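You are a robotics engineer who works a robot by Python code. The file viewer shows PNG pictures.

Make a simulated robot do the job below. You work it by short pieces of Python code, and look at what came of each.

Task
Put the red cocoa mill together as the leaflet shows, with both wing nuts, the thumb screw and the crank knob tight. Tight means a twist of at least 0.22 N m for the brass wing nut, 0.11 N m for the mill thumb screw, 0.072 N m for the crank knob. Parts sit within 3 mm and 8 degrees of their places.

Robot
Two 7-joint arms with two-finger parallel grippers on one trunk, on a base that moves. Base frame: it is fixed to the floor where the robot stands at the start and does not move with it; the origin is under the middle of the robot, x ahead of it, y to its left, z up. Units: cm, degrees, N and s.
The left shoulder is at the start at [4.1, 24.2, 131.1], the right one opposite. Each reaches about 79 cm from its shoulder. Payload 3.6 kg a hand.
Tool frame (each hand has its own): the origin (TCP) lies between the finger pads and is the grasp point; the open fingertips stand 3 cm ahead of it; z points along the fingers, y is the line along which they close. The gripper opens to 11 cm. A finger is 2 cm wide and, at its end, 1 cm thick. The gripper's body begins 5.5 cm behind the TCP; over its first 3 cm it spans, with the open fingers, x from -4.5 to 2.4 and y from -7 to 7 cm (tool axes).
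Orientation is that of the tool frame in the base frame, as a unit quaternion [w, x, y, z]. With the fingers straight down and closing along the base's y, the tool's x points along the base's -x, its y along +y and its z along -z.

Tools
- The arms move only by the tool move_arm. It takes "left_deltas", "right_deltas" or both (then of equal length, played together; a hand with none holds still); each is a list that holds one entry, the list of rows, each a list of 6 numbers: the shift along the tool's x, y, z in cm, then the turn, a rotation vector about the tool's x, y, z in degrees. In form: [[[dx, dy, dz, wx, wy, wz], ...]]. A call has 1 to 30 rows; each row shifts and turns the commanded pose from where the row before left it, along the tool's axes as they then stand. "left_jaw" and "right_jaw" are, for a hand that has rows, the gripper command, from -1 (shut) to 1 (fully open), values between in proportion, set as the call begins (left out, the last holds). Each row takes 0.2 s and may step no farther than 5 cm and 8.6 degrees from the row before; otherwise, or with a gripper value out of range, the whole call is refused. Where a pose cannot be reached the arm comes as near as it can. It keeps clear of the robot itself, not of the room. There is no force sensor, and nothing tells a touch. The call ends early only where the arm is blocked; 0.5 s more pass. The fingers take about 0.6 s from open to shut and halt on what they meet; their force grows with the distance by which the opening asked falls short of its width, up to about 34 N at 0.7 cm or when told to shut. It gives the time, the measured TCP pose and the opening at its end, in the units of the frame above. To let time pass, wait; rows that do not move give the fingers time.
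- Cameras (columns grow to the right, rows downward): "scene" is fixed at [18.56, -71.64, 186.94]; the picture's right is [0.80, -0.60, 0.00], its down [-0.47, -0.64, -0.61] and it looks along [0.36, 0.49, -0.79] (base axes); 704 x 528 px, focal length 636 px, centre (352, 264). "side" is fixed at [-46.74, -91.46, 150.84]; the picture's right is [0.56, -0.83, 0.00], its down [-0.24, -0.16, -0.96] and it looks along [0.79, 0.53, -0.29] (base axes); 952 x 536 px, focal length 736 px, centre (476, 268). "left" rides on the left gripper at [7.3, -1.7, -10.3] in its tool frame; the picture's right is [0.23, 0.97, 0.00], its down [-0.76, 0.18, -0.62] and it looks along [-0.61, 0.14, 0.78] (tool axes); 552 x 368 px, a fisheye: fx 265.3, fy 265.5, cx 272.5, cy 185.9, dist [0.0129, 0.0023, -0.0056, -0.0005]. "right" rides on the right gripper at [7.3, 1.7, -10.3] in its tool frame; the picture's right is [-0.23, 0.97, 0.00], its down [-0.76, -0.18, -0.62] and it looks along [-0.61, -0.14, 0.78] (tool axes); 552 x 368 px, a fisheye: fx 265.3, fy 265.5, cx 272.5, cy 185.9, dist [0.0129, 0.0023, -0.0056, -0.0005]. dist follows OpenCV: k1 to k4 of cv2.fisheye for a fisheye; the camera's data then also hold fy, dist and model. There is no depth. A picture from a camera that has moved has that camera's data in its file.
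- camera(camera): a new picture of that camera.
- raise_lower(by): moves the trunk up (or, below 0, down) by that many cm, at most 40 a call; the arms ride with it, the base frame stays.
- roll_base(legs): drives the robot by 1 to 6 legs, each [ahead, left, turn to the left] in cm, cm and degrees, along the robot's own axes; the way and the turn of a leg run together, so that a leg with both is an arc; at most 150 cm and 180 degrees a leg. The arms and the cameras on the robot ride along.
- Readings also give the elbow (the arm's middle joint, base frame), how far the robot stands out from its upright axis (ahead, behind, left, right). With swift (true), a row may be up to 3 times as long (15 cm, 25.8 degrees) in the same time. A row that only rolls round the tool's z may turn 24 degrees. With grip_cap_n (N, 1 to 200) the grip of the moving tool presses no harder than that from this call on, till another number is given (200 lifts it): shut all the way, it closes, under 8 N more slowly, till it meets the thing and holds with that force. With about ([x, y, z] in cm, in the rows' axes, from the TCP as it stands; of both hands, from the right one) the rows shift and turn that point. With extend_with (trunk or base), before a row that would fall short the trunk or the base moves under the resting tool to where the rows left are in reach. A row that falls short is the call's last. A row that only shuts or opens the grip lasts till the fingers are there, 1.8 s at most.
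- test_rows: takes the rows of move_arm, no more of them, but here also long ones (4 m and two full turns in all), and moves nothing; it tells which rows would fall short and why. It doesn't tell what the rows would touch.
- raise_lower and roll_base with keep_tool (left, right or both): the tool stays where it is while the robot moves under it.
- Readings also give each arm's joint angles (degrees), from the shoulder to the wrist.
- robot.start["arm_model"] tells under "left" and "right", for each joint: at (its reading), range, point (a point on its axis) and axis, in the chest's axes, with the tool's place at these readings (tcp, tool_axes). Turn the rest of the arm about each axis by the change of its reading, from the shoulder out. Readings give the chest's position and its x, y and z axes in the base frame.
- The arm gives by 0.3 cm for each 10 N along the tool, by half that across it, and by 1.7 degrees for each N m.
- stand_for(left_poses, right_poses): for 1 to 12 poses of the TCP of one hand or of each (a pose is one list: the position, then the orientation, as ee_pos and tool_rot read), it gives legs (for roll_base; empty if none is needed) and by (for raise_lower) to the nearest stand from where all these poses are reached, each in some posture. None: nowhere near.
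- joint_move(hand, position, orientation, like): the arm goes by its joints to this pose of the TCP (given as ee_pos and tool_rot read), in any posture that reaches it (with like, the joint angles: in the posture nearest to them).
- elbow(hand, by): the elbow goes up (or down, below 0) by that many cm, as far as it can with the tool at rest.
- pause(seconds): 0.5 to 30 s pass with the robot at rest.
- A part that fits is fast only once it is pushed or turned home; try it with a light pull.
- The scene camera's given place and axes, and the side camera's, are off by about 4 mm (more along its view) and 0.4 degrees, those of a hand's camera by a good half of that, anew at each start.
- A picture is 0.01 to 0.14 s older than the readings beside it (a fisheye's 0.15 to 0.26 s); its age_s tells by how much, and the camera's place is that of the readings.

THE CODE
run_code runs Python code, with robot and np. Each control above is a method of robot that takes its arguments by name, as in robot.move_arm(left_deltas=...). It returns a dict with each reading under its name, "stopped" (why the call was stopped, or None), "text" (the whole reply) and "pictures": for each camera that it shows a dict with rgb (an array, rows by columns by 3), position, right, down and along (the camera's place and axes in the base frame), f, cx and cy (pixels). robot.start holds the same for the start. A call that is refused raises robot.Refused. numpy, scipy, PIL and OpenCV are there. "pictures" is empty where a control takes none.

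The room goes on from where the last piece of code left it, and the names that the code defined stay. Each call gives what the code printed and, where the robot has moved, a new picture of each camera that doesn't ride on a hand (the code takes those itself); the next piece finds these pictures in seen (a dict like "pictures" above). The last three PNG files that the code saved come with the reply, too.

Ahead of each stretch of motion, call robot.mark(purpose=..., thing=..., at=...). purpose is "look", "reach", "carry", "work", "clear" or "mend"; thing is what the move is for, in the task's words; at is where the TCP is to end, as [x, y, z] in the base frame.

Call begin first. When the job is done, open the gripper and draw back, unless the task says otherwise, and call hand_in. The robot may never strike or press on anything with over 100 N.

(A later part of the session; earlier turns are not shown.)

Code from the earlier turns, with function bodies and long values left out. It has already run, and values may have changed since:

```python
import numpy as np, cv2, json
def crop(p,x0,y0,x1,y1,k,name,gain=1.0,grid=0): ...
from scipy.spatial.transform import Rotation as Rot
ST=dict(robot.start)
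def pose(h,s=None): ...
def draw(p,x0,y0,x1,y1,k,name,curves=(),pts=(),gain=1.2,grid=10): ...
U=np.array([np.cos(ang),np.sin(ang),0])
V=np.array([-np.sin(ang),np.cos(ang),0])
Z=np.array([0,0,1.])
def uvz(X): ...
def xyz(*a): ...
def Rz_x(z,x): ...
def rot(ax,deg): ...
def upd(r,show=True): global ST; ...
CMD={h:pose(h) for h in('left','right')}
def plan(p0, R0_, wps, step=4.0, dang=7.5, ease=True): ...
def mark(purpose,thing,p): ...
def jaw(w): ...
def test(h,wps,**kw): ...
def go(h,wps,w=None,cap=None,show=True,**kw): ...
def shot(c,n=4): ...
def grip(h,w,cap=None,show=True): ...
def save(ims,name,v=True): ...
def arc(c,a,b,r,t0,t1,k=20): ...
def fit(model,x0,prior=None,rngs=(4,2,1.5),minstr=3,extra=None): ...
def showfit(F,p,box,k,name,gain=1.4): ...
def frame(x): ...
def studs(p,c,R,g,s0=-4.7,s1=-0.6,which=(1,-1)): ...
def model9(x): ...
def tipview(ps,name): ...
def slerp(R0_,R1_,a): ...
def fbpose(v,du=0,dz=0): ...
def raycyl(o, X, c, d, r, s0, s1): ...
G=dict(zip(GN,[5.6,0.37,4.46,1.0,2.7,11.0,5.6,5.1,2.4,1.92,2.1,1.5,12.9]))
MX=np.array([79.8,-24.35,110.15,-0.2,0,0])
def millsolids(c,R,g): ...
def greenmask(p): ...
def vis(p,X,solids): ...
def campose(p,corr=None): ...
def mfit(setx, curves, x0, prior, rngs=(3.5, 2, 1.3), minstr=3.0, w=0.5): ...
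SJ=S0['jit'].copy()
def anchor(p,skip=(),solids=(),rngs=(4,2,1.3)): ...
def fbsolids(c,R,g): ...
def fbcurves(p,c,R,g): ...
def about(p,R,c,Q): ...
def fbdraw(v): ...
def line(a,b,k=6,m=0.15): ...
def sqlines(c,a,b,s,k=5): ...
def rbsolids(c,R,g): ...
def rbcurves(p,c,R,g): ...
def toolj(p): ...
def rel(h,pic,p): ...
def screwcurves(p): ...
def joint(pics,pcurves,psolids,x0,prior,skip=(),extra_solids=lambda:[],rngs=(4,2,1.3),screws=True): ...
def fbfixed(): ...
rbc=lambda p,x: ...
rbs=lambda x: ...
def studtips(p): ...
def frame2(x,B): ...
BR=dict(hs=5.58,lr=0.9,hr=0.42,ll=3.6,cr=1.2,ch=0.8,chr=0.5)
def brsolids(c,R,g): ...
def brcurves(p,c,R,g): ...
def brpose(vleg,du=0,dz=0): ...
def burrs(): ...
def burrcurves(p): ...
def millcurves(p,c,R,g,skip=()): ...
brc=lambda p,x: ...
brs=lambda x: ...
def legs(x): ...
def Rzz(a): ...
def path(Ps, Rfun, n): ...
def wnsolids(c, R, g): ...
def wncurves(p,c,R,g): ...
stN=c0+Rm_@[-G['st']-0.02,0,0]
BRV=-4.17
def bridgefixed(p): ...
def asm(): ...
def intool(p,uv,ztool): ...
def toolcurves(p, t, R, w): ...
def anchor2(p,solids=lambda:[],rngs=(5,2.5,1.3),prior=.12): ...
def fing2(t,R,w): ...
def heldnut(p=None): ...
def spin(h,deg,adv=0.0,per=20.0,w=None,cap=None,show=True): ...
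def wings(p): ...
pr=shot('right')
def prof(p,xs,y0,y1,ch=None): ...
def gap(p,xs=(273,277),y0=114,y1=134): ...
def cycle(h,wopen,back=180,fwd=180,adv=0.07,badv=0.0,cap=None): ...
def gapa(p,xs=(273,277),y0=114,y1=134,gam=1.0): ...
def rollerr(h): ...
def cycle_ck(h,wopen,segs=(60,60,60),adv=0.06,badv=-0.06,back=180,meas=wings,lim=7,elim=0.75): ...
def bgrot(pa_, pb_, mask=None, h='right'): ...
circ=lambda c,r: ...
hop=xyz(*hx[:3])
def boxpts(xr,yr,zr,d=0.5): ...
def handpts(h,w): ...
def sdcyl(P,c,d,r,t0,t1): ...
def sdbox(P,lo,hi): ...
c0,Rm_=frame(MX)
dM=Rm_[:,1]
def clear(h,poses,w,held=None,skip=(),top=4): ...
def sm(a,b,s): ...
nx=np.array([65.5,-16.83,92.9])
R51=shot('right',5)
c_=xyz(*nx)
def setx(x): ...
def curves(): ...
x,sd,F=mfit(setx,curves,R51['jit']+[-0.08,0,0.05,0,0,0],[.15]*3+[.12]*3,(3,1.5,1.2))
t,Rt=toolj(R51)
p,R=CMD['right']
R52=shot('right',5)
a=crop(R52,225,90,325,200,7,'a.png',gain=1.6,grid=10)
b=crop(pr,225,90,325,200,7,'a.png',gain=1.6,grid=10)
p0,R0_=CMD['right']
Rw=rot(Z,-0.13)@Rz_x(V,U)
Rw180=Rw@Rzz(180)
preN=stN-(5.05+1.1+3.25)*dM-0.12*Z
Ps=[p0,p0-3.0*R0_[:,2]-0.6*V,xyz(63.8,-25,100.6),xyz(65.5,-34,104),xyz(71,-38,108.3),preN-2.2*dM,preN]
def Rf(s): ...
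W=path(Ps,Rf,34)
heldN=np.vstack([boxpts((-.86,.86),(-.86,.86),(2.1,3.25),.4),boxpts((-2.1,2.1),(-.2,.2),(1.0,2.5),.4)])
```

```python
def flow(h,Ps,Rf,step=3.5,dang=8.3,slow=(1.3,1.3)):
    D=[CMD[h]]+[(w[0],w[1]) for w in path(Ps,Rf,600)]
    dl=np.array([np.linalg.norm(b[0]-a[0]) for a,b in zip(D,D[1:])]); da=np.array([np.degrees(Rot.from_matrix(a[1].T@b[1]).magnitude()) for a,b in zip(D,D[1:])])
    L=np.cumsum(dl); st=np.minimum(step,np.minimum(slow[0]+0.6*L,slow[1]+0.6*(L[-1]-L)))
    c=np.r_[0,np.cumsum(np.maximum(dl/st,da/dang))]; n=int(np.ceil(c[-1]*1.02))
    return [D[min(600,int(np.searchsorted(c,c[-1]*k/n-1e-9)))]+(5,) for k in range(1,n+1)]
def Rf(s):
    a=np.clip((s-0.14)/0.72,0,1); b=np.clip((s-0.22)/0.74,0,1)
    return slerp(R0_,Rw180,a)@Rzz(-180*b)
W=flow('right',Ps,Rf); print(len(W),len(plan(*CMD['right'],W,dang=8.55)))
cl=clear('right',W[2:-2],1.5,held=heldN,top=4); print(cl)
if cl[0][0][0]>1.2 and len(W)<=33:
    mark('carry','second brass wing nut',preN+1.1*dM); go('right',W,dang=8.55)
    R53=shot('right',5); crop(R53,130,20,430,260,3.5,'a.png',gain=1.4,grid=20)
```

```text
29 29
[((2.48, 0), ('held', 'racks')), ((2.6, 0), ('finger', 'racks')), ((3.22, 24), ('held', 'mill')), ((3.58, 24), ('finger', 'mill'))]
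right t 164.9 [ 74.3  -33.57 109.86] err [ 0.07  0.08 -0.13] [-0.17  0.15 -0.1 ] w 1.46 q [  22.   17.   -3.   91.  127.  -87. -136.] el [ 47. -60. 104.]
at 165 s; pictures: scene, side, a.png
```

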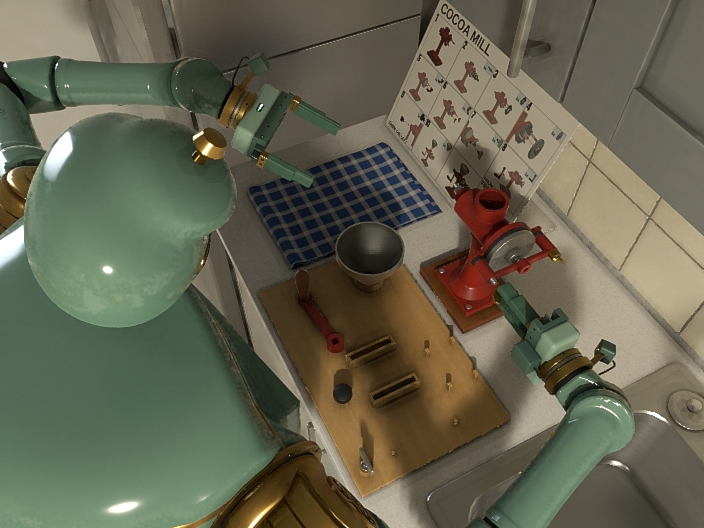

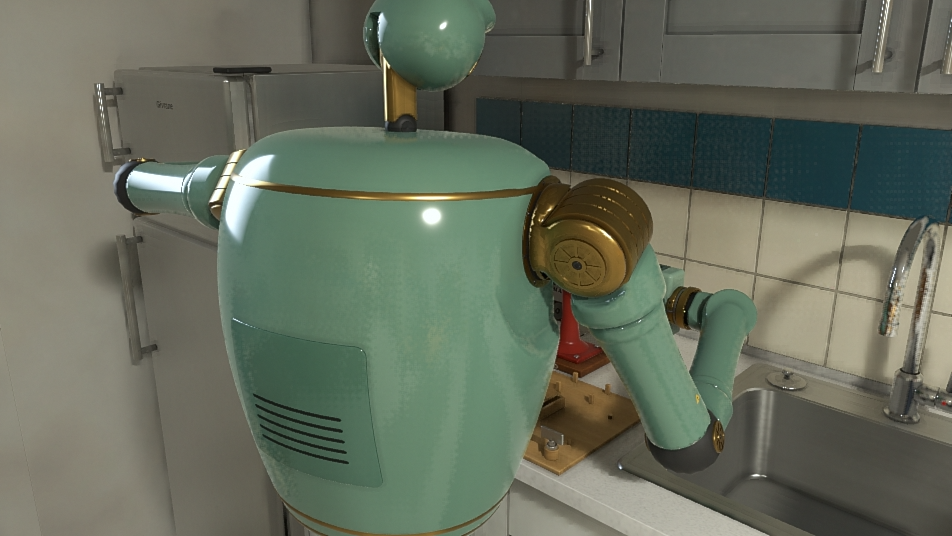

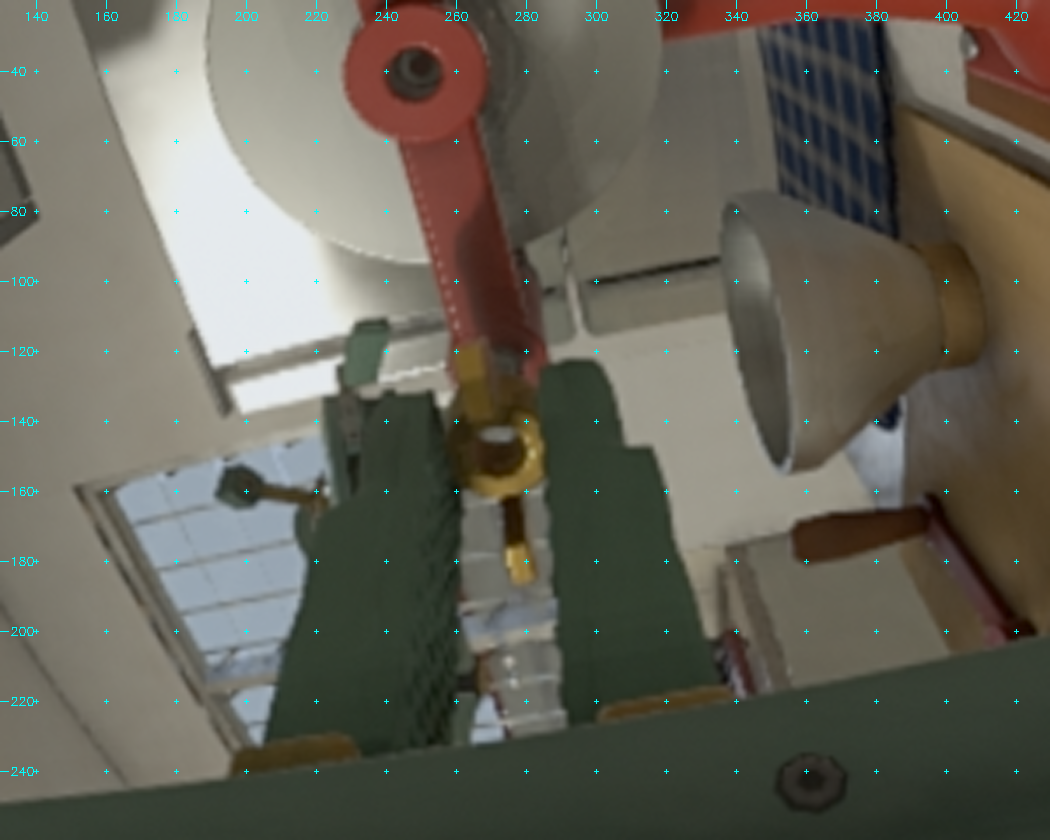

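```python
print(BR,BRV)
F=anchor2(R53,lambda:heldnut(R53))
showfit(F,R53,130,0,430,200,3.5,'a.png') if False else None
```

```text
{'hs': np.float64(5.611499025141147), 'lr': np.float64(0.9202279933709767), 'hr': np.float64(0.44161430792245265), 'll': np.float64(3.3672035502851374), 'cr': np.float64(1.0857085711133072), 'ch': np.float64(0.7919851172070314), 'chr': np.float64(0.41899788235643143)} -4.17
anchor right [-0.13  0.04 -0.08  0.04 -0.11 -0.13] [0.03 0.03 0.03 0.1  0.09 0.08] tool [ 74.3  -33.71 110.07] z [ 0.4  57.3   0.09]
at 165 s; pictures: none, as the robot has not moved
```

```python
def brcurves(p,legs=True):
    c,R=frame(MX); a,d,b=R.T; cb=c+BRV*d; out=[]
    out.append(arc(cb-BR['ch']*d,a,b,BR['cr'],0,345,24)); out.append(arc(cb-BR['ch']*d,a,b,BR['chr'],0,340,18))
    out.append(arc(c-1.55*d,a,b,4.31,0,355,60))
    return out
def anchor3(p,solids=lambda:[],rngs=(3,2,1.3),prior=.12,extra=lambda:[]):
    c,R=frame(MX); so=millsolids(c,R,G)+asm()+solids()
    def setx(x): p['jit']=x.copy()
    def curves(): return [(p,X,T,so) for X,T in list(millcurves(p,c,R,G,('bore','sN','sF')).values())+screwcurves(p)+brcurves(p)+extra()]
    x,sd,F=mfit(setx,curves,np.zeros(6),[prior]*3+[.12]*3,rngs); t,Rt=toolj(p); print('anchor',p['cam'],x,sd,'tool',uvz(t),'z',uvz(Rt[:,2])*57.3); return F
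F=anchor3(R53,lambda:heldnut(R53))
a=showfit(F,R53,np.array([170,0,440,200]),4,'a.png')
t,Rt=toolj(R53)
cn=lambda c,r,R_=Rt: arc(c,R_[:,0],R_[:,1],r,0,360,40)[0]
b=draw(R53,245,100,300,195,9,'b.png',curves=[cn(t+2.15*Rt[:,2],0.86),cn(t+2.15*Rt[:,2],0.41),cn(t+3.26*Rt[:,2],0.86),cn(stN-5.05*dM,0.36),cn(stN-4.17*dM,0.92)],gain=1.4)
save([a,b],'a.png',False)
L7=shot('left',5); F=anchor2(L7,prior=.3); S7=shot('scene',5); S7['jit']=SJ.copy()
ax=[stN-9*dM,stN]
c=draw(L7,290,25,370,85,10,'b.png',curves=[ax,cn(stN-5.05*dM,0.36),cn(t+3.26*Rt[:,2],0.86)],gain=1.4)
d=draw(S7,470,250,530,310,10,'b.png',curves=[ax,cn(stN-5.05*dM,0.36),cn(t+3.26*Rt[:,2],0.86)],gain=1.4)
save([c,d],'c.png',False)
```

```text
Traceback (most recent call last):
  File "code42", line 46, in mfit
    setx(x); C=curves(); K=[vis(p,X,so) for p,X,T,so in C]; E=[edges(p,X[k],T[k],rg) if k.any() else None for (p,X,T,so),k in zip(C,K)]
               ~~~~~~^^
  File "code103", line 10, in curves
    def curves(): return [(p,X,T,so) for X,T in list(millcurves(p,c,R,G,('bore','sN','sF')).values())+screwcurves(p)+brcurves(p)+extra()]
                                                     ~~~~~~~~~~^^^^^^^^^^^^^^^^^^^^^^^^^^^^
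  File "code61", line 10, in millcurves
    for i,v in enumerate(fn(p)): C['x%d_%d'%(k,i)]=v
                         ~~^^^
  File "code69", line 4, in bridgefixed
    c,R=frame(MX); return brcurves(p,c+BRV*R[:,1],R,BR)
                          ~~~~~~~~^^^^^^^^^^^^^^^^^^^^^
TypeError: brcurves() takes from 1 to 2 positional arguments but 4 were given
at 165 s; pictures: none, as the robot has not moved
```

```python
import linecache, ast
src={k:''.join(v[2]) for k,v in linecache.cache.items() if k.startswith('code') and len(v)>2}
defs={}
for k in sorted(src,key=lambda s:int(s[4:])):
    try: tr=ast.parse(src[k])
    except Exception: continue
    for n in tr.body:
        if isinstance(n,ast.FunctionDef): defs.setdefault(n.name,[]).append((k,ast.get_source_segment(src[k],n)))
print({n:[k for k,_ in v] for n,v in defs.items() if n not in('setx','curves','Rf','f')})
for k,s in defs['brcurves']: print(k,s)
```

```text
{'avg': ['code2'], 'crop': ['code2'], 'campose': ['code6', 'code15', 'code42'], 'proj': ['code6'], 'ray': ['code6'], 'tri': ['code6'], 'onplane': ['code6'], 'onz': ['code6'], 'bundle': ['code6', 'code15', 'code25'], 'q2R': ['code7'], 'R2q': ['code7'], 'pose': ['code7'], 'draw': ['code7'], 'seg': ['code7'], 'fingers': ['code7'], 'uvz': ['code7'], 'xyz': ['code7'], 'Rz_x': ['code8'], 'rot': ['code8'], 'P7': ['code8'], 'rows_between': ['code9'], 'fk': ['code10'], 'chest': ['code10'], 'fastrot': ['code11'], 'fk2': ['code11'], 'ikall': ['code11'], 'chest_for': ['code12'], 'report': ['code12', 'code16'], 'upd': ['code13'], 'shot': ['code13', 'code15', 'code29'], 'tiles': ['code14'], 'blob': ['code15'], 'plan': ['code17'], 'torows': ['code17'], 'mark': ['code17'], 'jaw': ['code17'], 'test': ['code17'], 'go': ['code17'], 'go2': ['code19'], 'jmove': ['code20'], 'add':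 ['code22'], 'setmount': ['code25'], 'toolpose': ['code25'], 'toolpt': ['code25'], 'circ': ['code26'], 'sq': ['code26'], 'augmodel': ['code26'], 'rel': ['code29', 'code51'], 'grip': ['code29'], 'at': ['code30'], 'augpose': ['code30'], 'rect': ['code31'], 'axview': ['code31'], 'save': ['code31'], 'millshift': ['code32'], 'ecc': ['code35'], 'edges': ['code35', 'code36'], 'arc': ['code35', 'code36'], 'cylsil': ['code35', 'code36'], 'fit': ['code35', 'code36'], 'showfit': ['code35', 'code36'], 'frame': ['code35', 'code36'], 'studs': ['code35', 'code36'], 'model9': ['code35', 'code36'], 'tipview': ['code39'], 'slerp': ['code40'], 'fbpose': ['code41'], 'raycyl': ['code42'], 'millsolids': ['code42'], 'millcurves': ['code42', 'code61'], 'greenmask': ['code42'], 'vis': ['code42'], 'mfit': ['code42'], 'anchor': ['code43'], 'fbsolids': ['code43'], 'fbcurves': ['code43'], 'about': ['code44'], 'fbdraw': ['code47'], 'line': ['code50'], 'sqlines': ['code50'], 'rbsolids': ['code50'], 'rbcurves': ['code50'], 'toolj': ['code50'], 'screwcurves': ['code53'], 'joint': ['code53'], 'fbfixed': ['code53'], 'studtips': ['code54'], 'frame2': ['code59'], 'brsolids': ['code59'], 'brcurves': ['code59', 'code103'], 'brpose': ['code60'], 'burrs': ['code61'], 'burrcurves': ['code61'], 'legs': ['code61'], 'Rzz': ['code64'], 'path': ['code64'], 'wnsolids': ['code66'], 'wncurves': ['code66'], 'bridgefixed': ['code69'], 'asm': ['code69'], 'intool': ['code69'], 'toolcurves': ['code69'], 'anchor2': ['code69'], 'heldnut': ['code69', 'code70'], 'fing2': ['code69'], 'spin': ['code72'], 'wings': ['code74'], 'prof': ['code79'], 'gap': ['code80'], 'cycle': ['code80'], 'gapa': ['code81'], 'rollerr': ['code82'], 'cycle_ck': ['code82', 'code83'], 'bgrot': ['code84'], 'boxpts': ['code91'], 'handpts': ['code91'], 'sdcyl':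 ['code91'], 'sdbox': ['code91'], 'clear': ['code91'], 'sm': ['code91'], 'flow': ['code101'], 'anchor3': ['code103']}
code59 def brcurves(p,c,R,g):
    a,d,b=R.T; C=[arc(c-g['ch']*d,a,b,g['cr'],0,345,24),arc(c-g['ch']*d,a,b,g['chr'],0,330,12)]
    for s in(1,-1):
        e=c+s*g['hs']*a; o=0 if s>0 else 180
        C+=[arc(e,a,b,g['lr'],o-125,o+125,16),arc(e,a,b,g['hr'],0,330,12),arc(e+g['ll']*d,a,b,g['lr'],0,340,18)]
        C+=[cylsil(p,e,d,g['lr'],0.9,g['ll']-0.2,sd,8) for sd in(1,-1)]
    return C
code103 def brcurves(p,legs=True):
    c,R=frame(MX); a,d,b=R.T; cb=c+BRV*d; out=[]
    out.append(arc(cb-BR['ch']*d,a,b,BR['cr'],0,345,24)); out.append(arc(cb-BR['ch']*d,a,b,BR['chr'],0,340,18))
    out.append(arc(c-1.55*d,a,b,4.31,0,355,60))
    return out
at 165 s; pictures: none, as the robot has not moved
```

```python
exec(defs['brcurves'][0][1])
F=anchor2(R53,lambda:heldnut(R53))
a=showfit(F,R53,np.array([170,0,440,200]),4,'a.png')
t,Rt=toolj(R53)
cn=lambda c,r,R_=Rt: arc(c,R_[:,0],R_[:,1],r,0,360,40)[0]
b=draw(R53,245,100,300,195,9,'b.png',curves=[cn(t+2.15*Rt[:,2],0.86),cn(t+2.15*Rt[:,2],0.41),cn(t+3.26*Rt[:,2],0.86),cn(stN-5.05*dM,0.36),cn(stN-4.17*dM,0.92)],gain=1.4)
save([a,b],'a.png',False)
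L7=shot('left',5); F=anchor2(L7,prior=.3); S7=shot('scene',5); S7['jit']=SJ.copy()
ax=[stN-9*dM,stN]
c=draw(L7,290,25,370,85,10,'b.png',curves=[ax,cn(stN-5.05*dM,0.36),cn(t+3.26*Rt[:,2],0.86)],gain=1.4)
d=draw(S7,470,250,530,310,10,'b.png',curves=[ax,cn(stN-5.05*dM,0.36),cn(t+3.26*Rt[:,2],0.86)],gain=1.4)
save([c,d],'c.png',False)
```

```text
anchor right [-0.13  0.04 -0.08  0.04 -0.11 -0.13] [0.03 0.03 0.03 0.1  0.09 0.08] tool [ 74.3  -33.71 110.07] z [ 0.4  57.3   0.09]
anchor left [ 0.17  0.12 -0.   -0.06 -0.03  0.  ] [0.07 0.07 0.05 0.09 0.09 0.08] tool [ 57.81   0.1  120.17] z [ 37.48 -37.55 -21.65]
at 165 s; pictures: a.png, b.png, c.png
```

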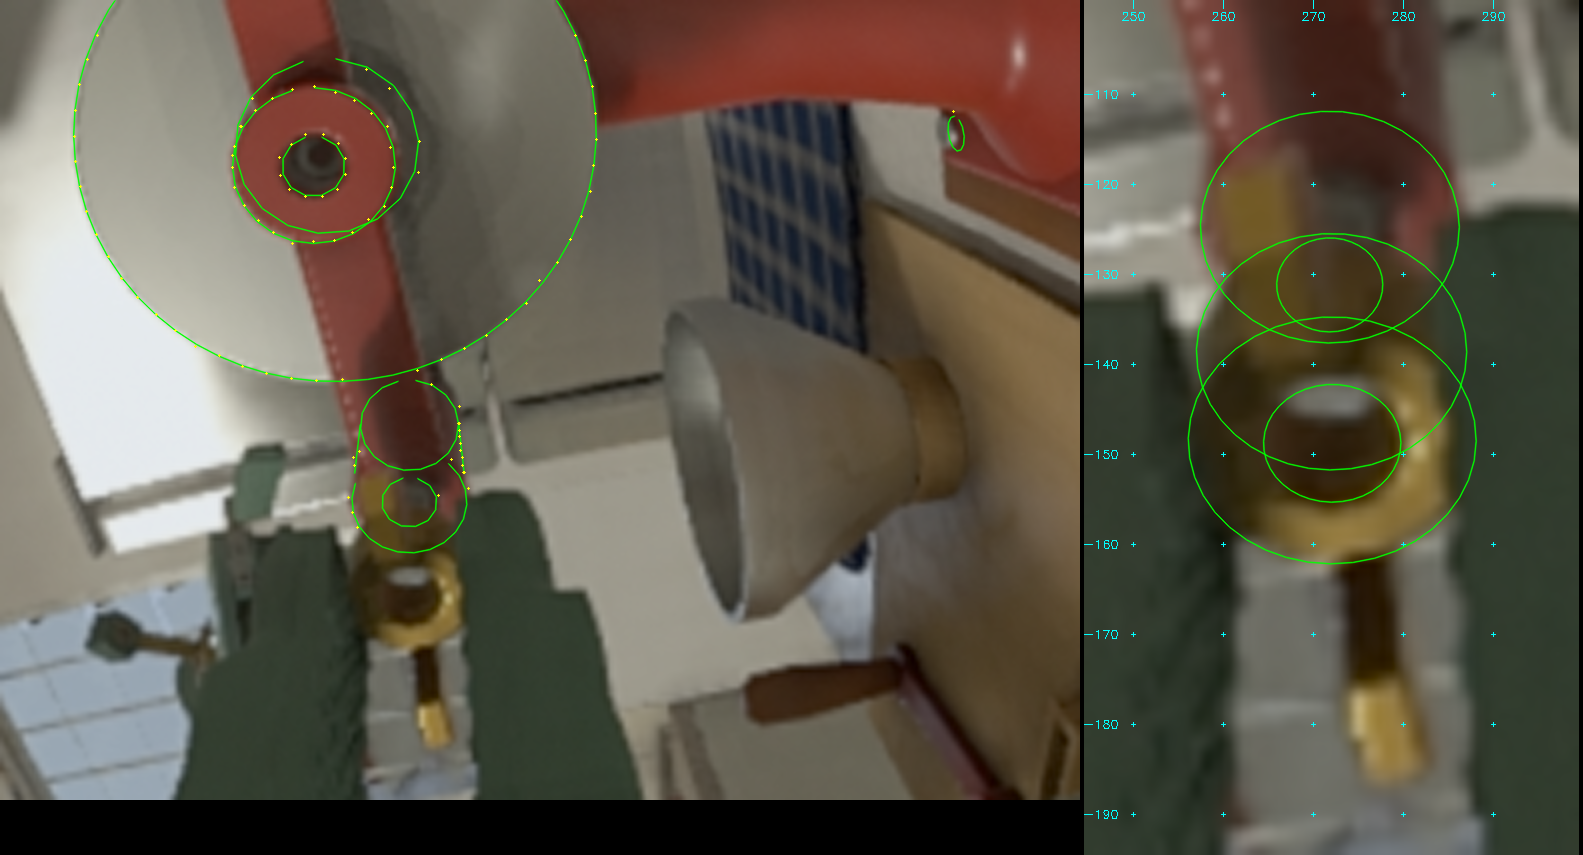

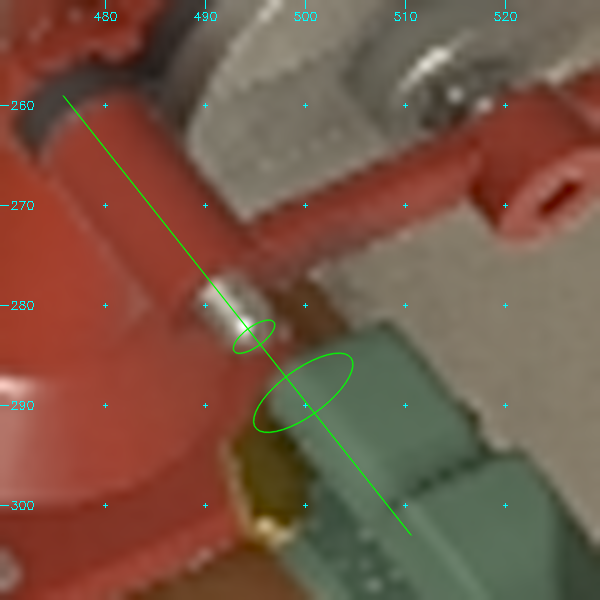

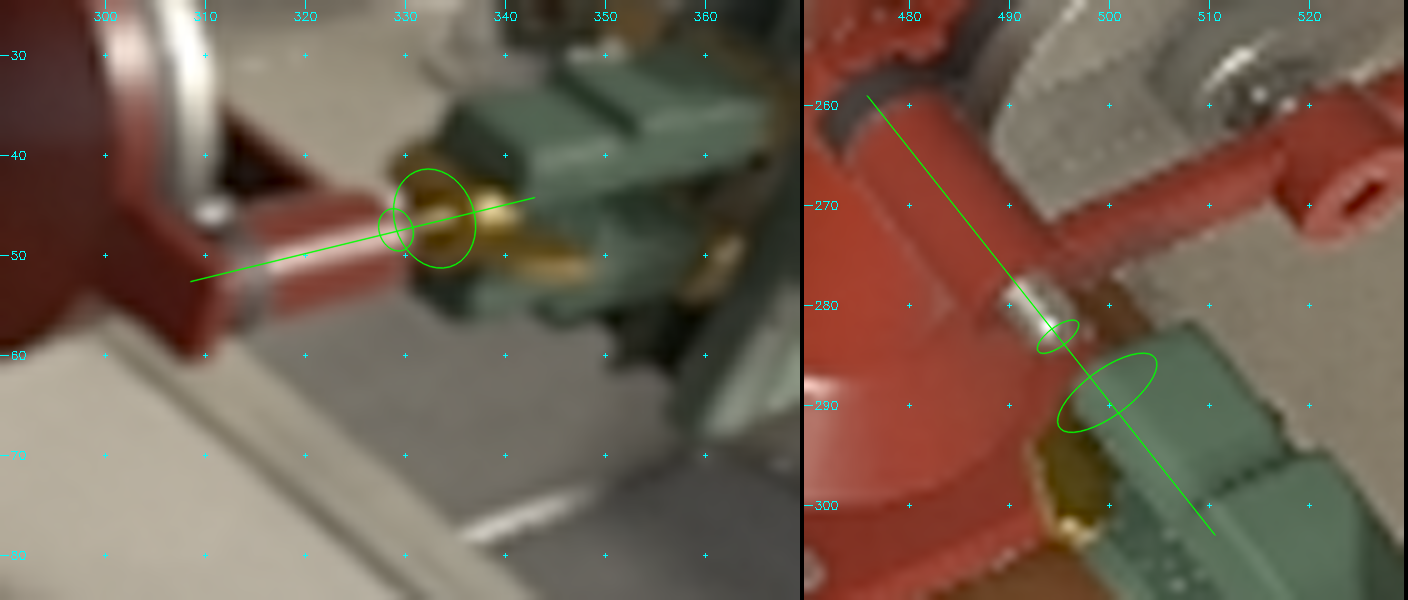

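```python
p,R=CMD['right']; t,Rt=toolj(R53)
tgt=stN-(5.05+3.26-0.35)*dM
pc=rel('right',R53,tgt-0.02*U); print(uvz(pc))
mark('work','second brass wing nut',pc)
go('right',[(pc-0.7*dM,R,0.7),(pc,R,0.35)])
R54=shot('right',5); F=anchor2(R54,lambda:heldnut(R54)); t,Rt=toolj(R54); print('face',(t+3.26*Rt[:,2]-c0)@dM)
L8=shot('left',4)
a=crop(R54,235,90,315,200,7,'a.png',gain=1.5); b=crop(L8,290,25,370,85,10,'a.png',gain=1.4); save([a,b],'a.png',False)
```

```text
[ 74.15 -32.14 110.03]
right t 165.9 [ 74.2  -32.14 109.93] err [ 0.05 -0.   -0.1 ] [-0.25  0.06 -0.19] w 1.46 q [  22.   15.   -4.   91.  125.  -85. -135.] el [ 47. -59. 104.]
anchor right [-0.01  0.25 -0.2   0.06 -0.11  0.01] [0.02 0.03 0.03 0.09 0.08 0.08] tool [ 74.13 -32.39 110.14] z [ 0.39 57.3  -0.04]
face -4.883239540405706
at 166 s; pictures: scene, side, a.png
```

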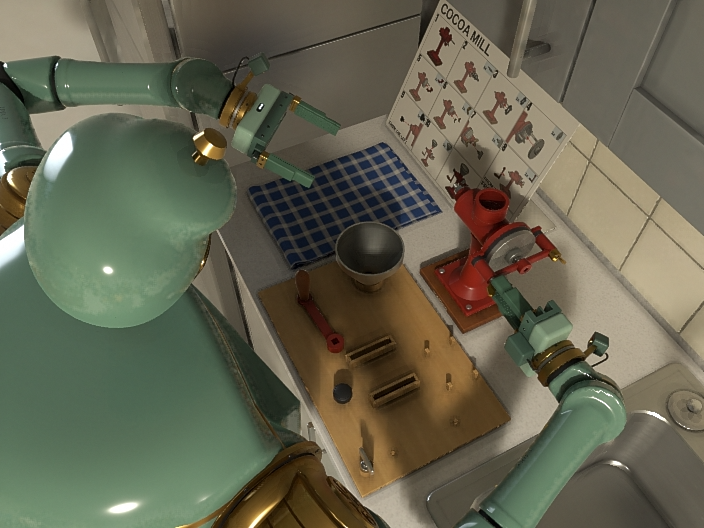

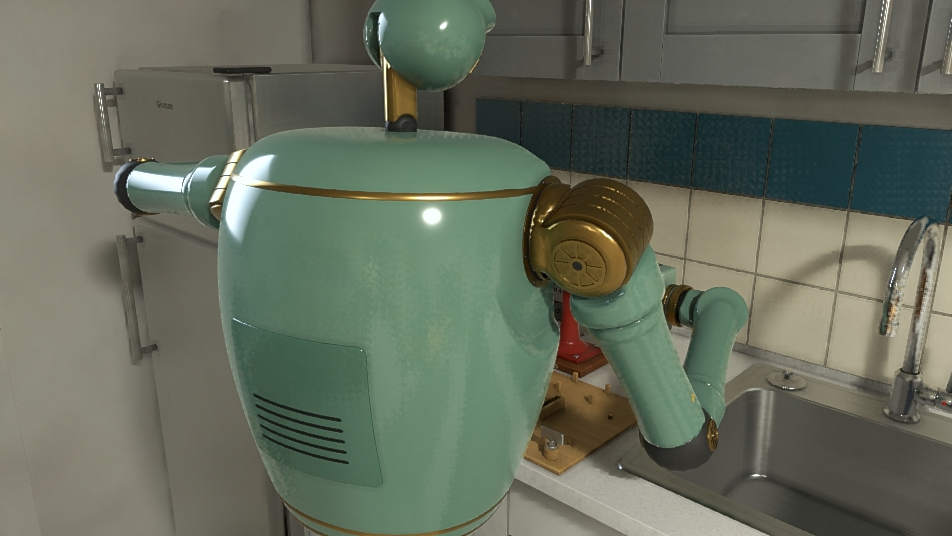

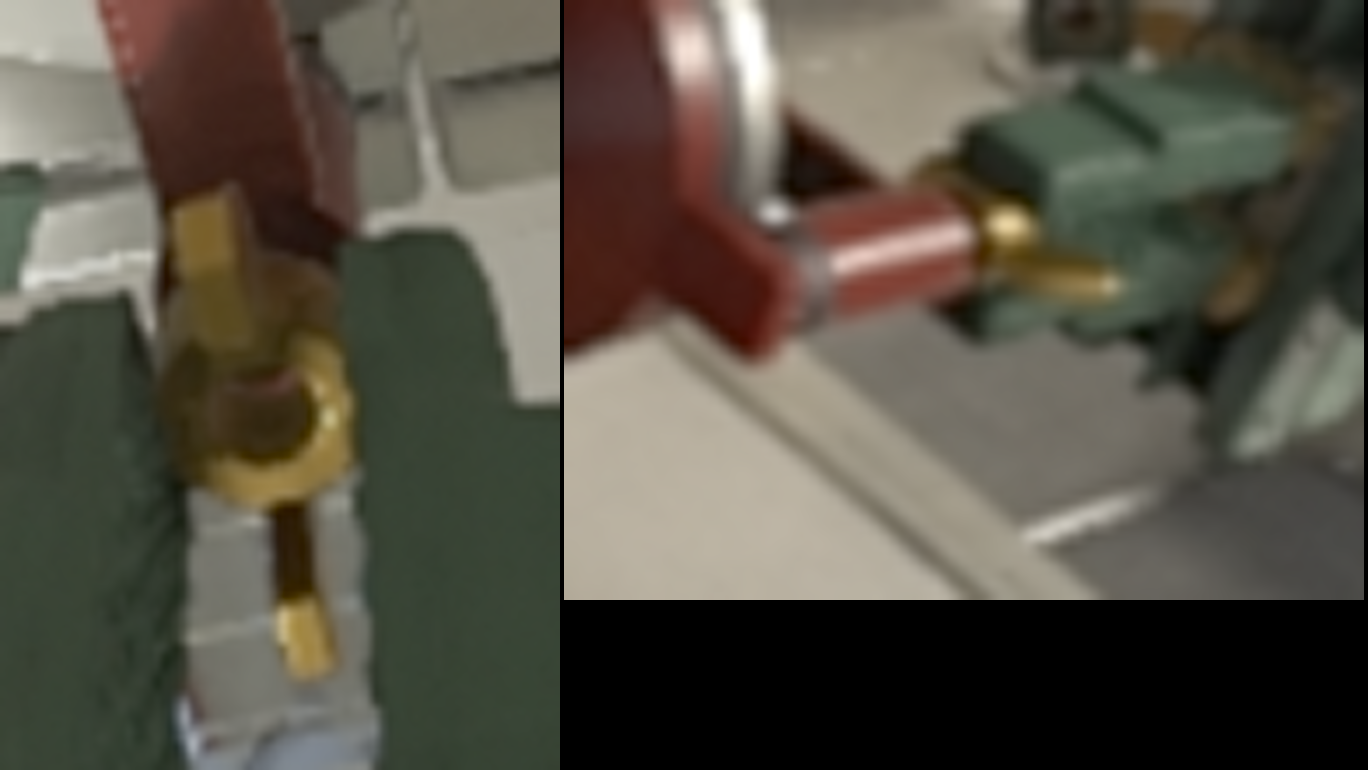

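```python
def spin2(h,deg,adv=0.0,shift=np.zeros(3),per=20.0,w=None):
    p,R=CMD[h]; sg=np.sign(deg); n=max(1,int(np.ceil((abs(deg)-8)/per)))
    rows=[list(R.T@shift)+[0,0,8*sg]]+[[0,0,adv/n,0,0,(deg-8*sg)/n]]*n
    a={h+'_deltas':[[[float(v) for v in r] for r in rows]]}
    if w is not None: a[h+'_jaw']=jaw(w)
    r=upd(robot.move_arm(**a),False); CMD[h]=(p+shift+R[:,2]*adv,R@Rzz(deg))
    pm,_=pose(h)
    if r['stopped'] or 'short' in r['text']: print('!!',r['stopped'],r['text'][:500])
    print('spin',deg,'t',ST['clock'],uvz(pm),'err',uvz(pm-CMD[h][0]),rollerr(h),'w',ST[h+'_gripper_width'],'q',np.round(ST[h+'_joint angles']))
spin2('right',180,adv=0.35,shift=0.11*U-0.02*Z)
R55=shot('right',5); F=anchor2(R55,lambda:heldnut(R55)); t,Rt=toolj(R55); print('face',(t+3.26*Rt[:,2]-c0)@dM,wings(R55))
a=crop(R55,235,90,315,200,7,'a.png',gain=1.5); b=showfit(F,R55,np.array([170,60,400,260]),4,'a.png'); save([a,b],'a.png',False)
```

```text
spin 180 t 168.3 [ 74.24 -32.17 109.97] err [-0.02 -0.38 -0.04] 0.01 w 1.46 q [ 32.  38. -35.  91. 146. -56.  21.]
anchor right [ 0.16 -0.1   0.09  0.02  0.07 -0.11] [0.03 0.04 0.05 0.11 0.1  0.1 ] tool [ 74.28 -31.96 110.14] z [ 0.36 57.3  -0.03]
face -4.456939155442549 1.7
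at 168 s; pictures: scene, side, a.png
```

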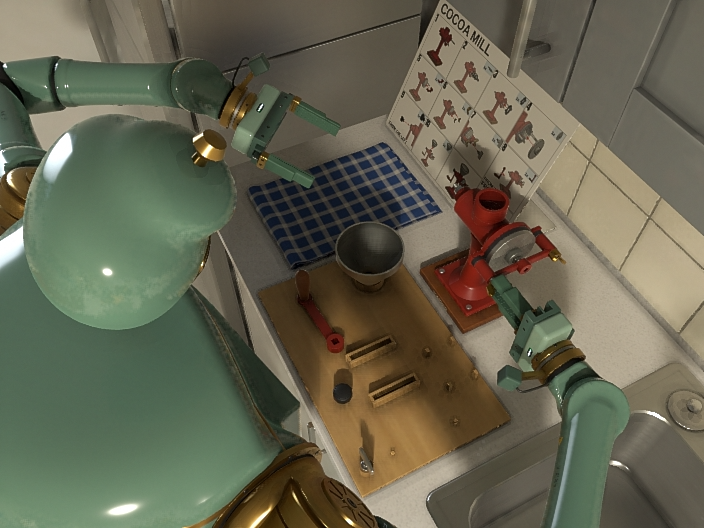

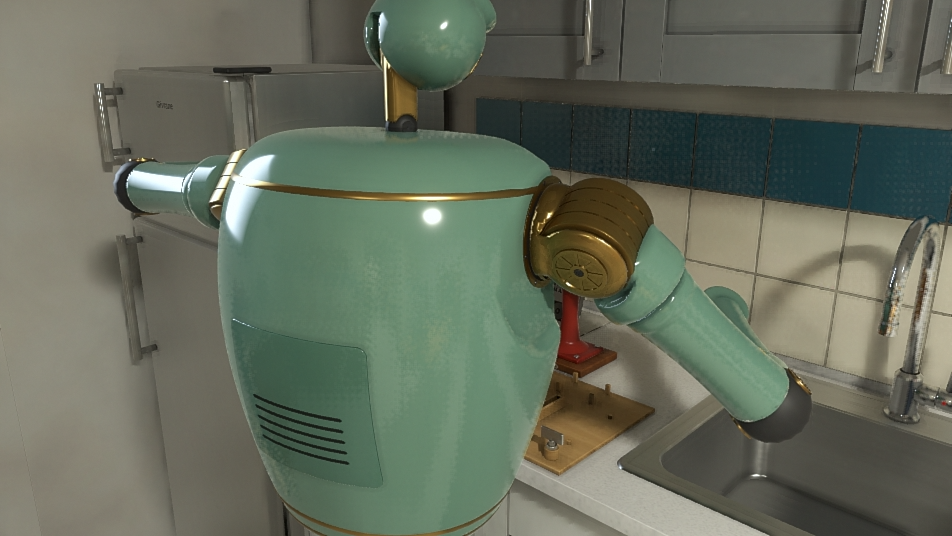

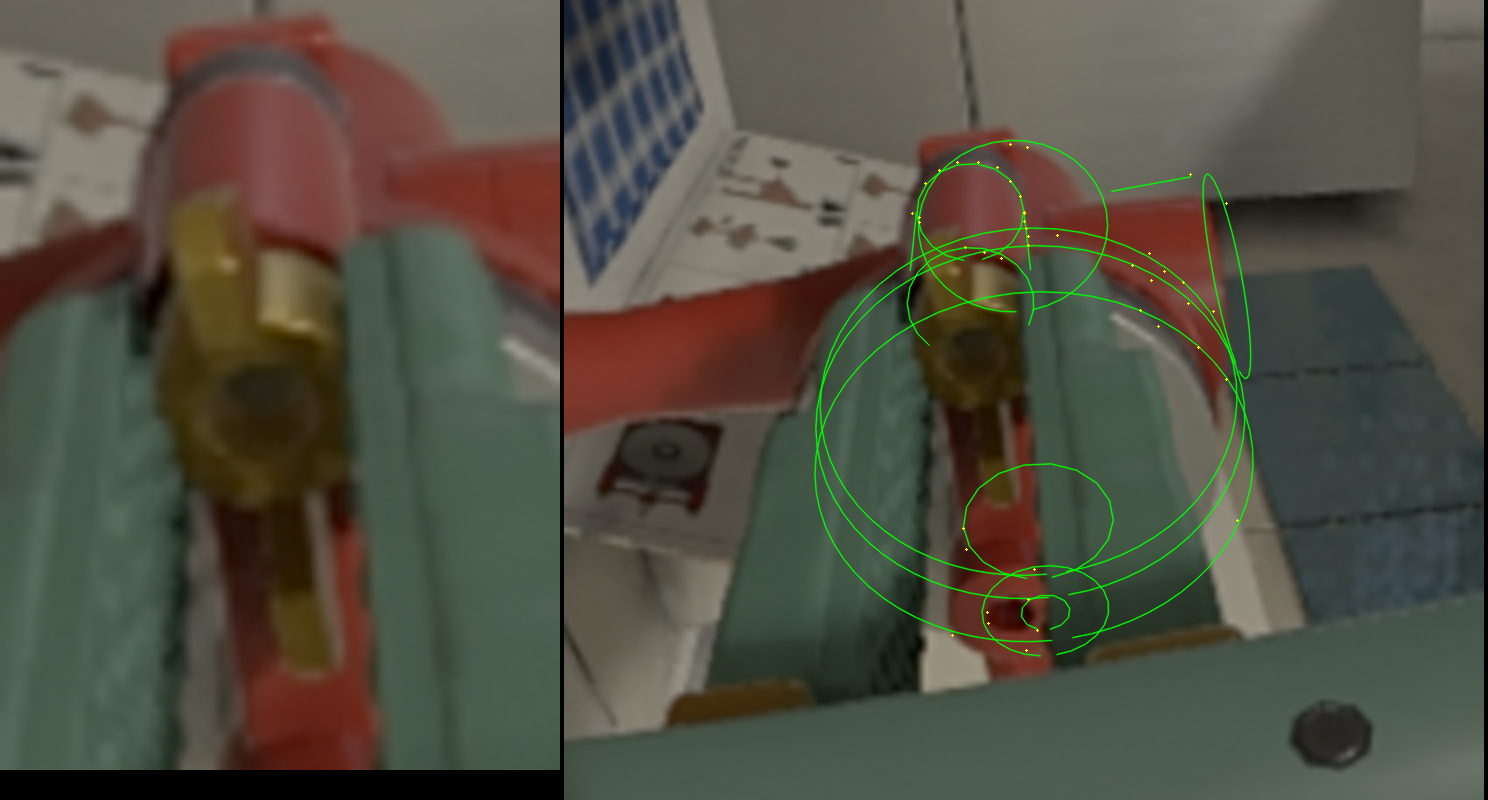

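```python
R56=shot('right',5); print(R56.get('age_s'),R55.get('age_s'),ST['clock'])
print(bgrot(R55,R56))
F=anchor2(R56,lambda:heldnut(R56)); t,Rt=toolj(R56); print('face',(t+3.26*Rt[:,2]-c0)@dM,wings(R56))
a=crop(R56,235,90,315,200,7,'a.png',gain=1.5); b=showfit(F,R56,np.array([170,60,400,260]),4,'a.png'); save([a,b],'a.png',False)
```

```text
0.232 0.232 168.3
(array([ 0., -0., -0.]), 176, 0.01)
anchor right [ 0.15 -0.09 -0.04  0.06  0.1  -0.13] [0.03 0.04 0.05 0.1  0.09 0.09] tool [ 74.21 -32.07 110.15] z [ 0.33 57.3  -0.02]
face -4.568357774699689 1.6
at 168 s; pictures: a.png
```

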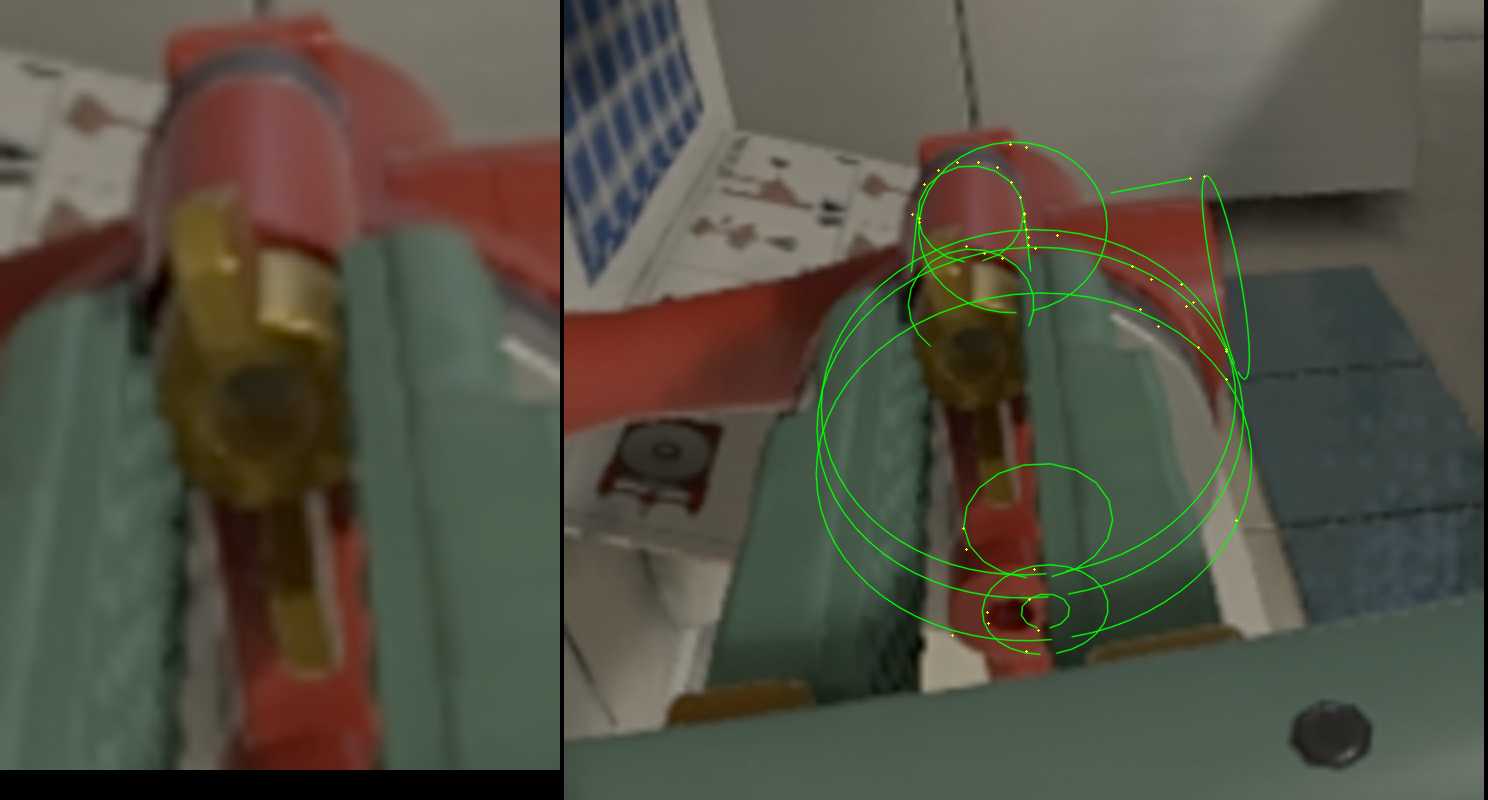

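```python
def spin3(h,deg,adv=0.0,per=22.5,tail=1,show=True):
    p,R=CMD[h]; n=max(1,int(np.ceil(abs(deg)/per)))
    rows=[[0,0,adv/n,0,0,deg/n]]*n+[[0,0,0,0,0,0]]*tail
    r=upd(robot.move_arm(**{h+'_deltas':[rows]}),False); CMD[h]=(p+R[:,2]*adv,R@Rzz(deg))
    pm,_=pose(h)
    if r['stopped'] or 'short' in r['text']: print('!!',r['stopped'],r['text'][:500])
    if show: print('spin',deg,'t',ST['clock'],uvz(pm),'err',uvz(pm-CMD[h][0]),rollerr(h),'w',ST[h+'_gripper_width'],'q',np.round(ST[h+'_joint angles']))
spin3('right',135,adv=0.0,tail=2)
R57=shot('right',5); F=anchor2(R57,lambda:heldnut(R57)); t,Rt=toolj(R57); print('face',(t+3.26*Rt[:,2]-c0)@dM,wings(R57))
a=crop(R57,235,90,315,200,7,'a.png',gain=1.5); b=showfit(F,R57,np.array([170,20,400,220]),4,'a.png'); save([a,b],'a.png',False)
```

```text
spin 135 t 170.0 [ 74.18 -32.01 109.86] err [-0.08 -0.22 -0.15] 0.36 w 1.46 q [ 35.  42. -42.  90. 154. -52. 150.]
anchor right [-0.13 -0.08 -0.12 -0.01  0.2   0.08] [0.02 0.02 0.02 0.08 0.08 0.08] tool [ 74.18 -31.98 110.23] z [ 0.45 57.3   0.01]
face -4.479187904999691 0.8
at 170 s; pictures: scene, side, a.png
```

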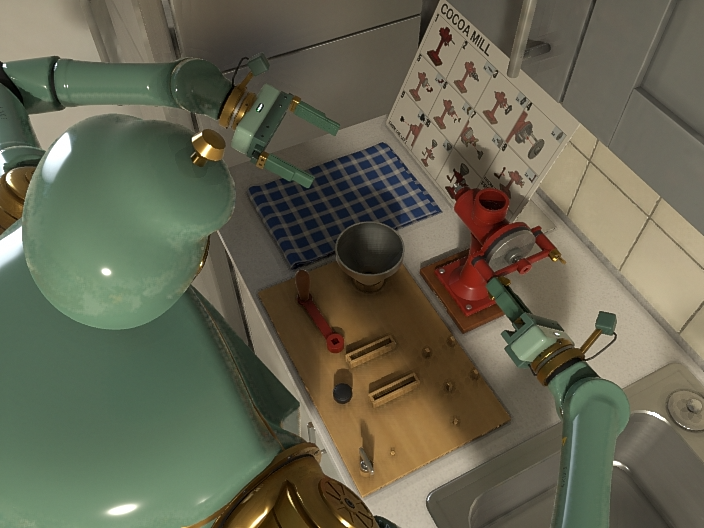

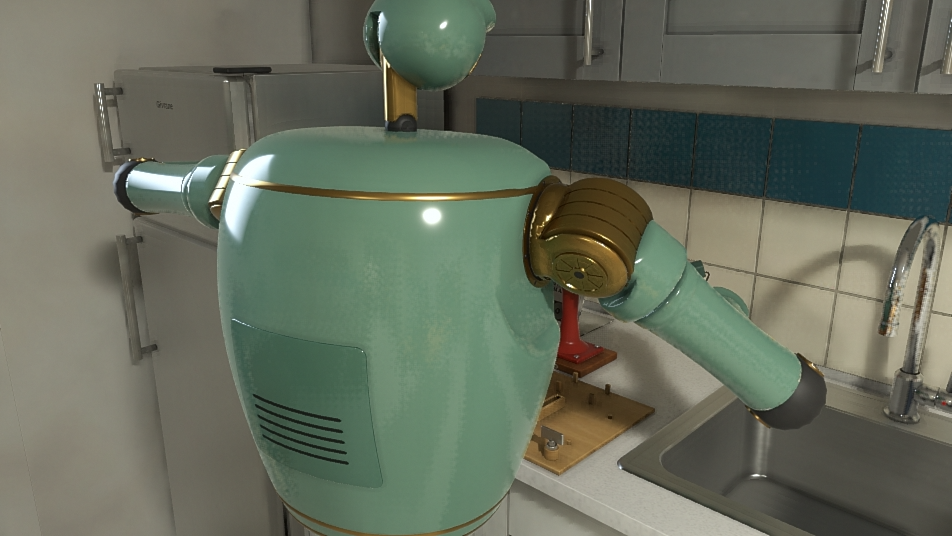

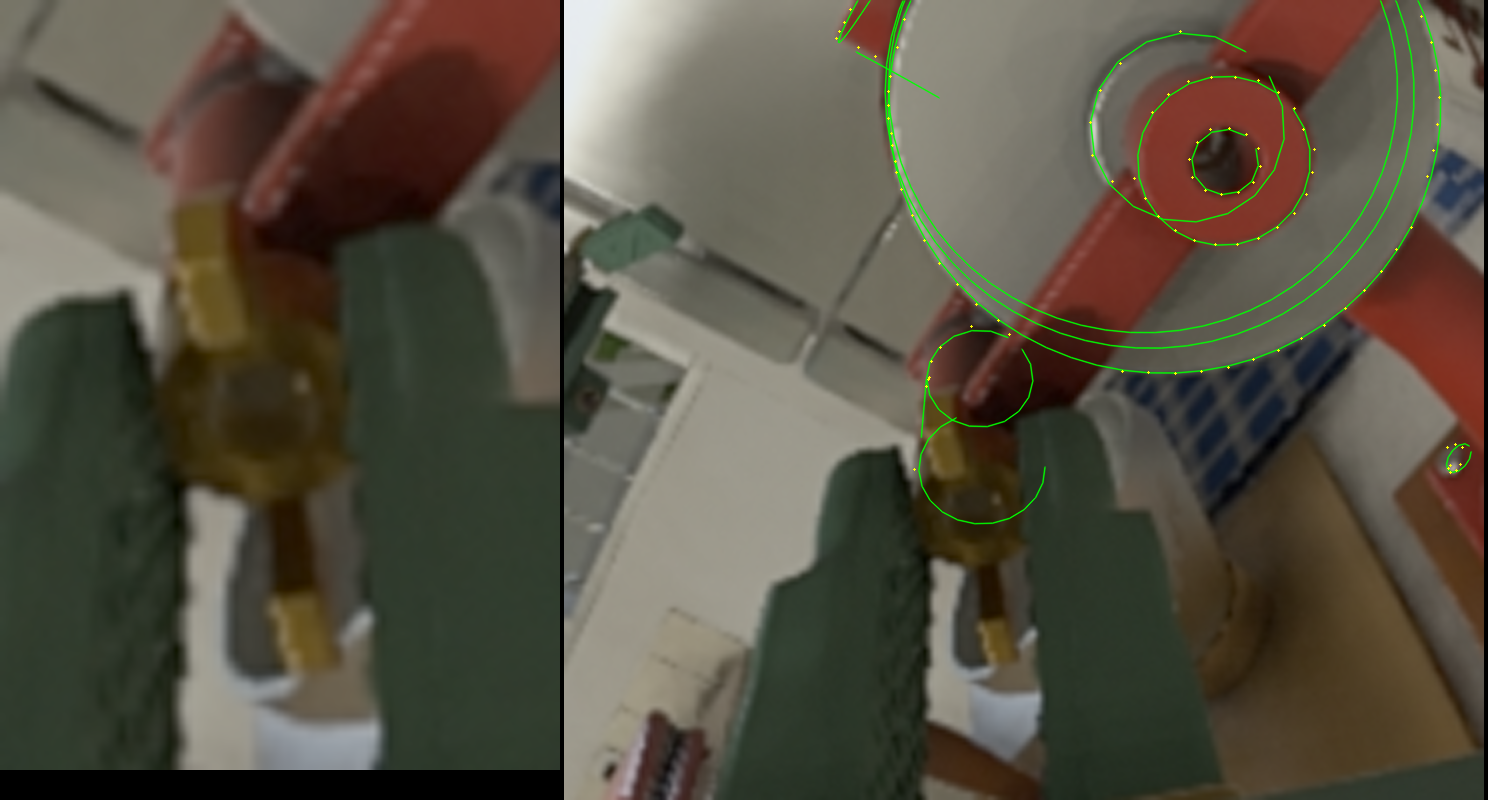

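```python
NP2=[R57]
for i in range(4):
    grip('right',5.2,show=False); spin3('right',-180,adv=-0.1 if i==0 else 0,tail=0,show=False); grip('right',0,show=False)
    spin3('right',180,adv=0.06,tail=0); q=shot('right',3); NP2.append(q); w=wings(q); print(w)
    if abs(w)>7 or ST['right_gripper_width']>1.58 or rollerr('right')<-0.6: break
save([crop(q,240,95,310,200,5,'a.png',gain=1.6) for q in NP2],'a.png',False)
L9=shot('left',5); S9=shot('scene',5)
save([crop(L9,290,25,370,85,10,'b.png',gain=1.4),crop(S9,470,250,530,310,10,'b.png',gain=1.4)],'b.png',False)
```

```text
spin 180 t 175.5 [ 74.11 -31.51 109.94] err [-0.15  0.32 -0.07] 0.13 w 1.48 q [ 35.  41. -42.  90. 153. -52. 150.]
1.2
spin 180 t 180.9 [ 74.25 -31.65 109.99] err [-0.01  0.12 -0.02] 0.2 w 1.49 q [ 35.  41. -42.  90. 152. -52. 151.]
0.9
spin 180 t 186.1 [ 74.28 -31.53 109.96] err [ 0.02  0.18 -0.05] 0.2 w 1.46 q [ 35.  41. -42.  90. 152. -52. 151.]
0.8
spin 180 t 191.4 [ 74.16 -31.35 110.08] err [-0.1   0.3   0.07] 0.18 w 1.46 q [ 35.  41. -42.  90. 152. -52. 151.]
1.0
at 191 s; pictures: scene, side, a.png, b.png
```

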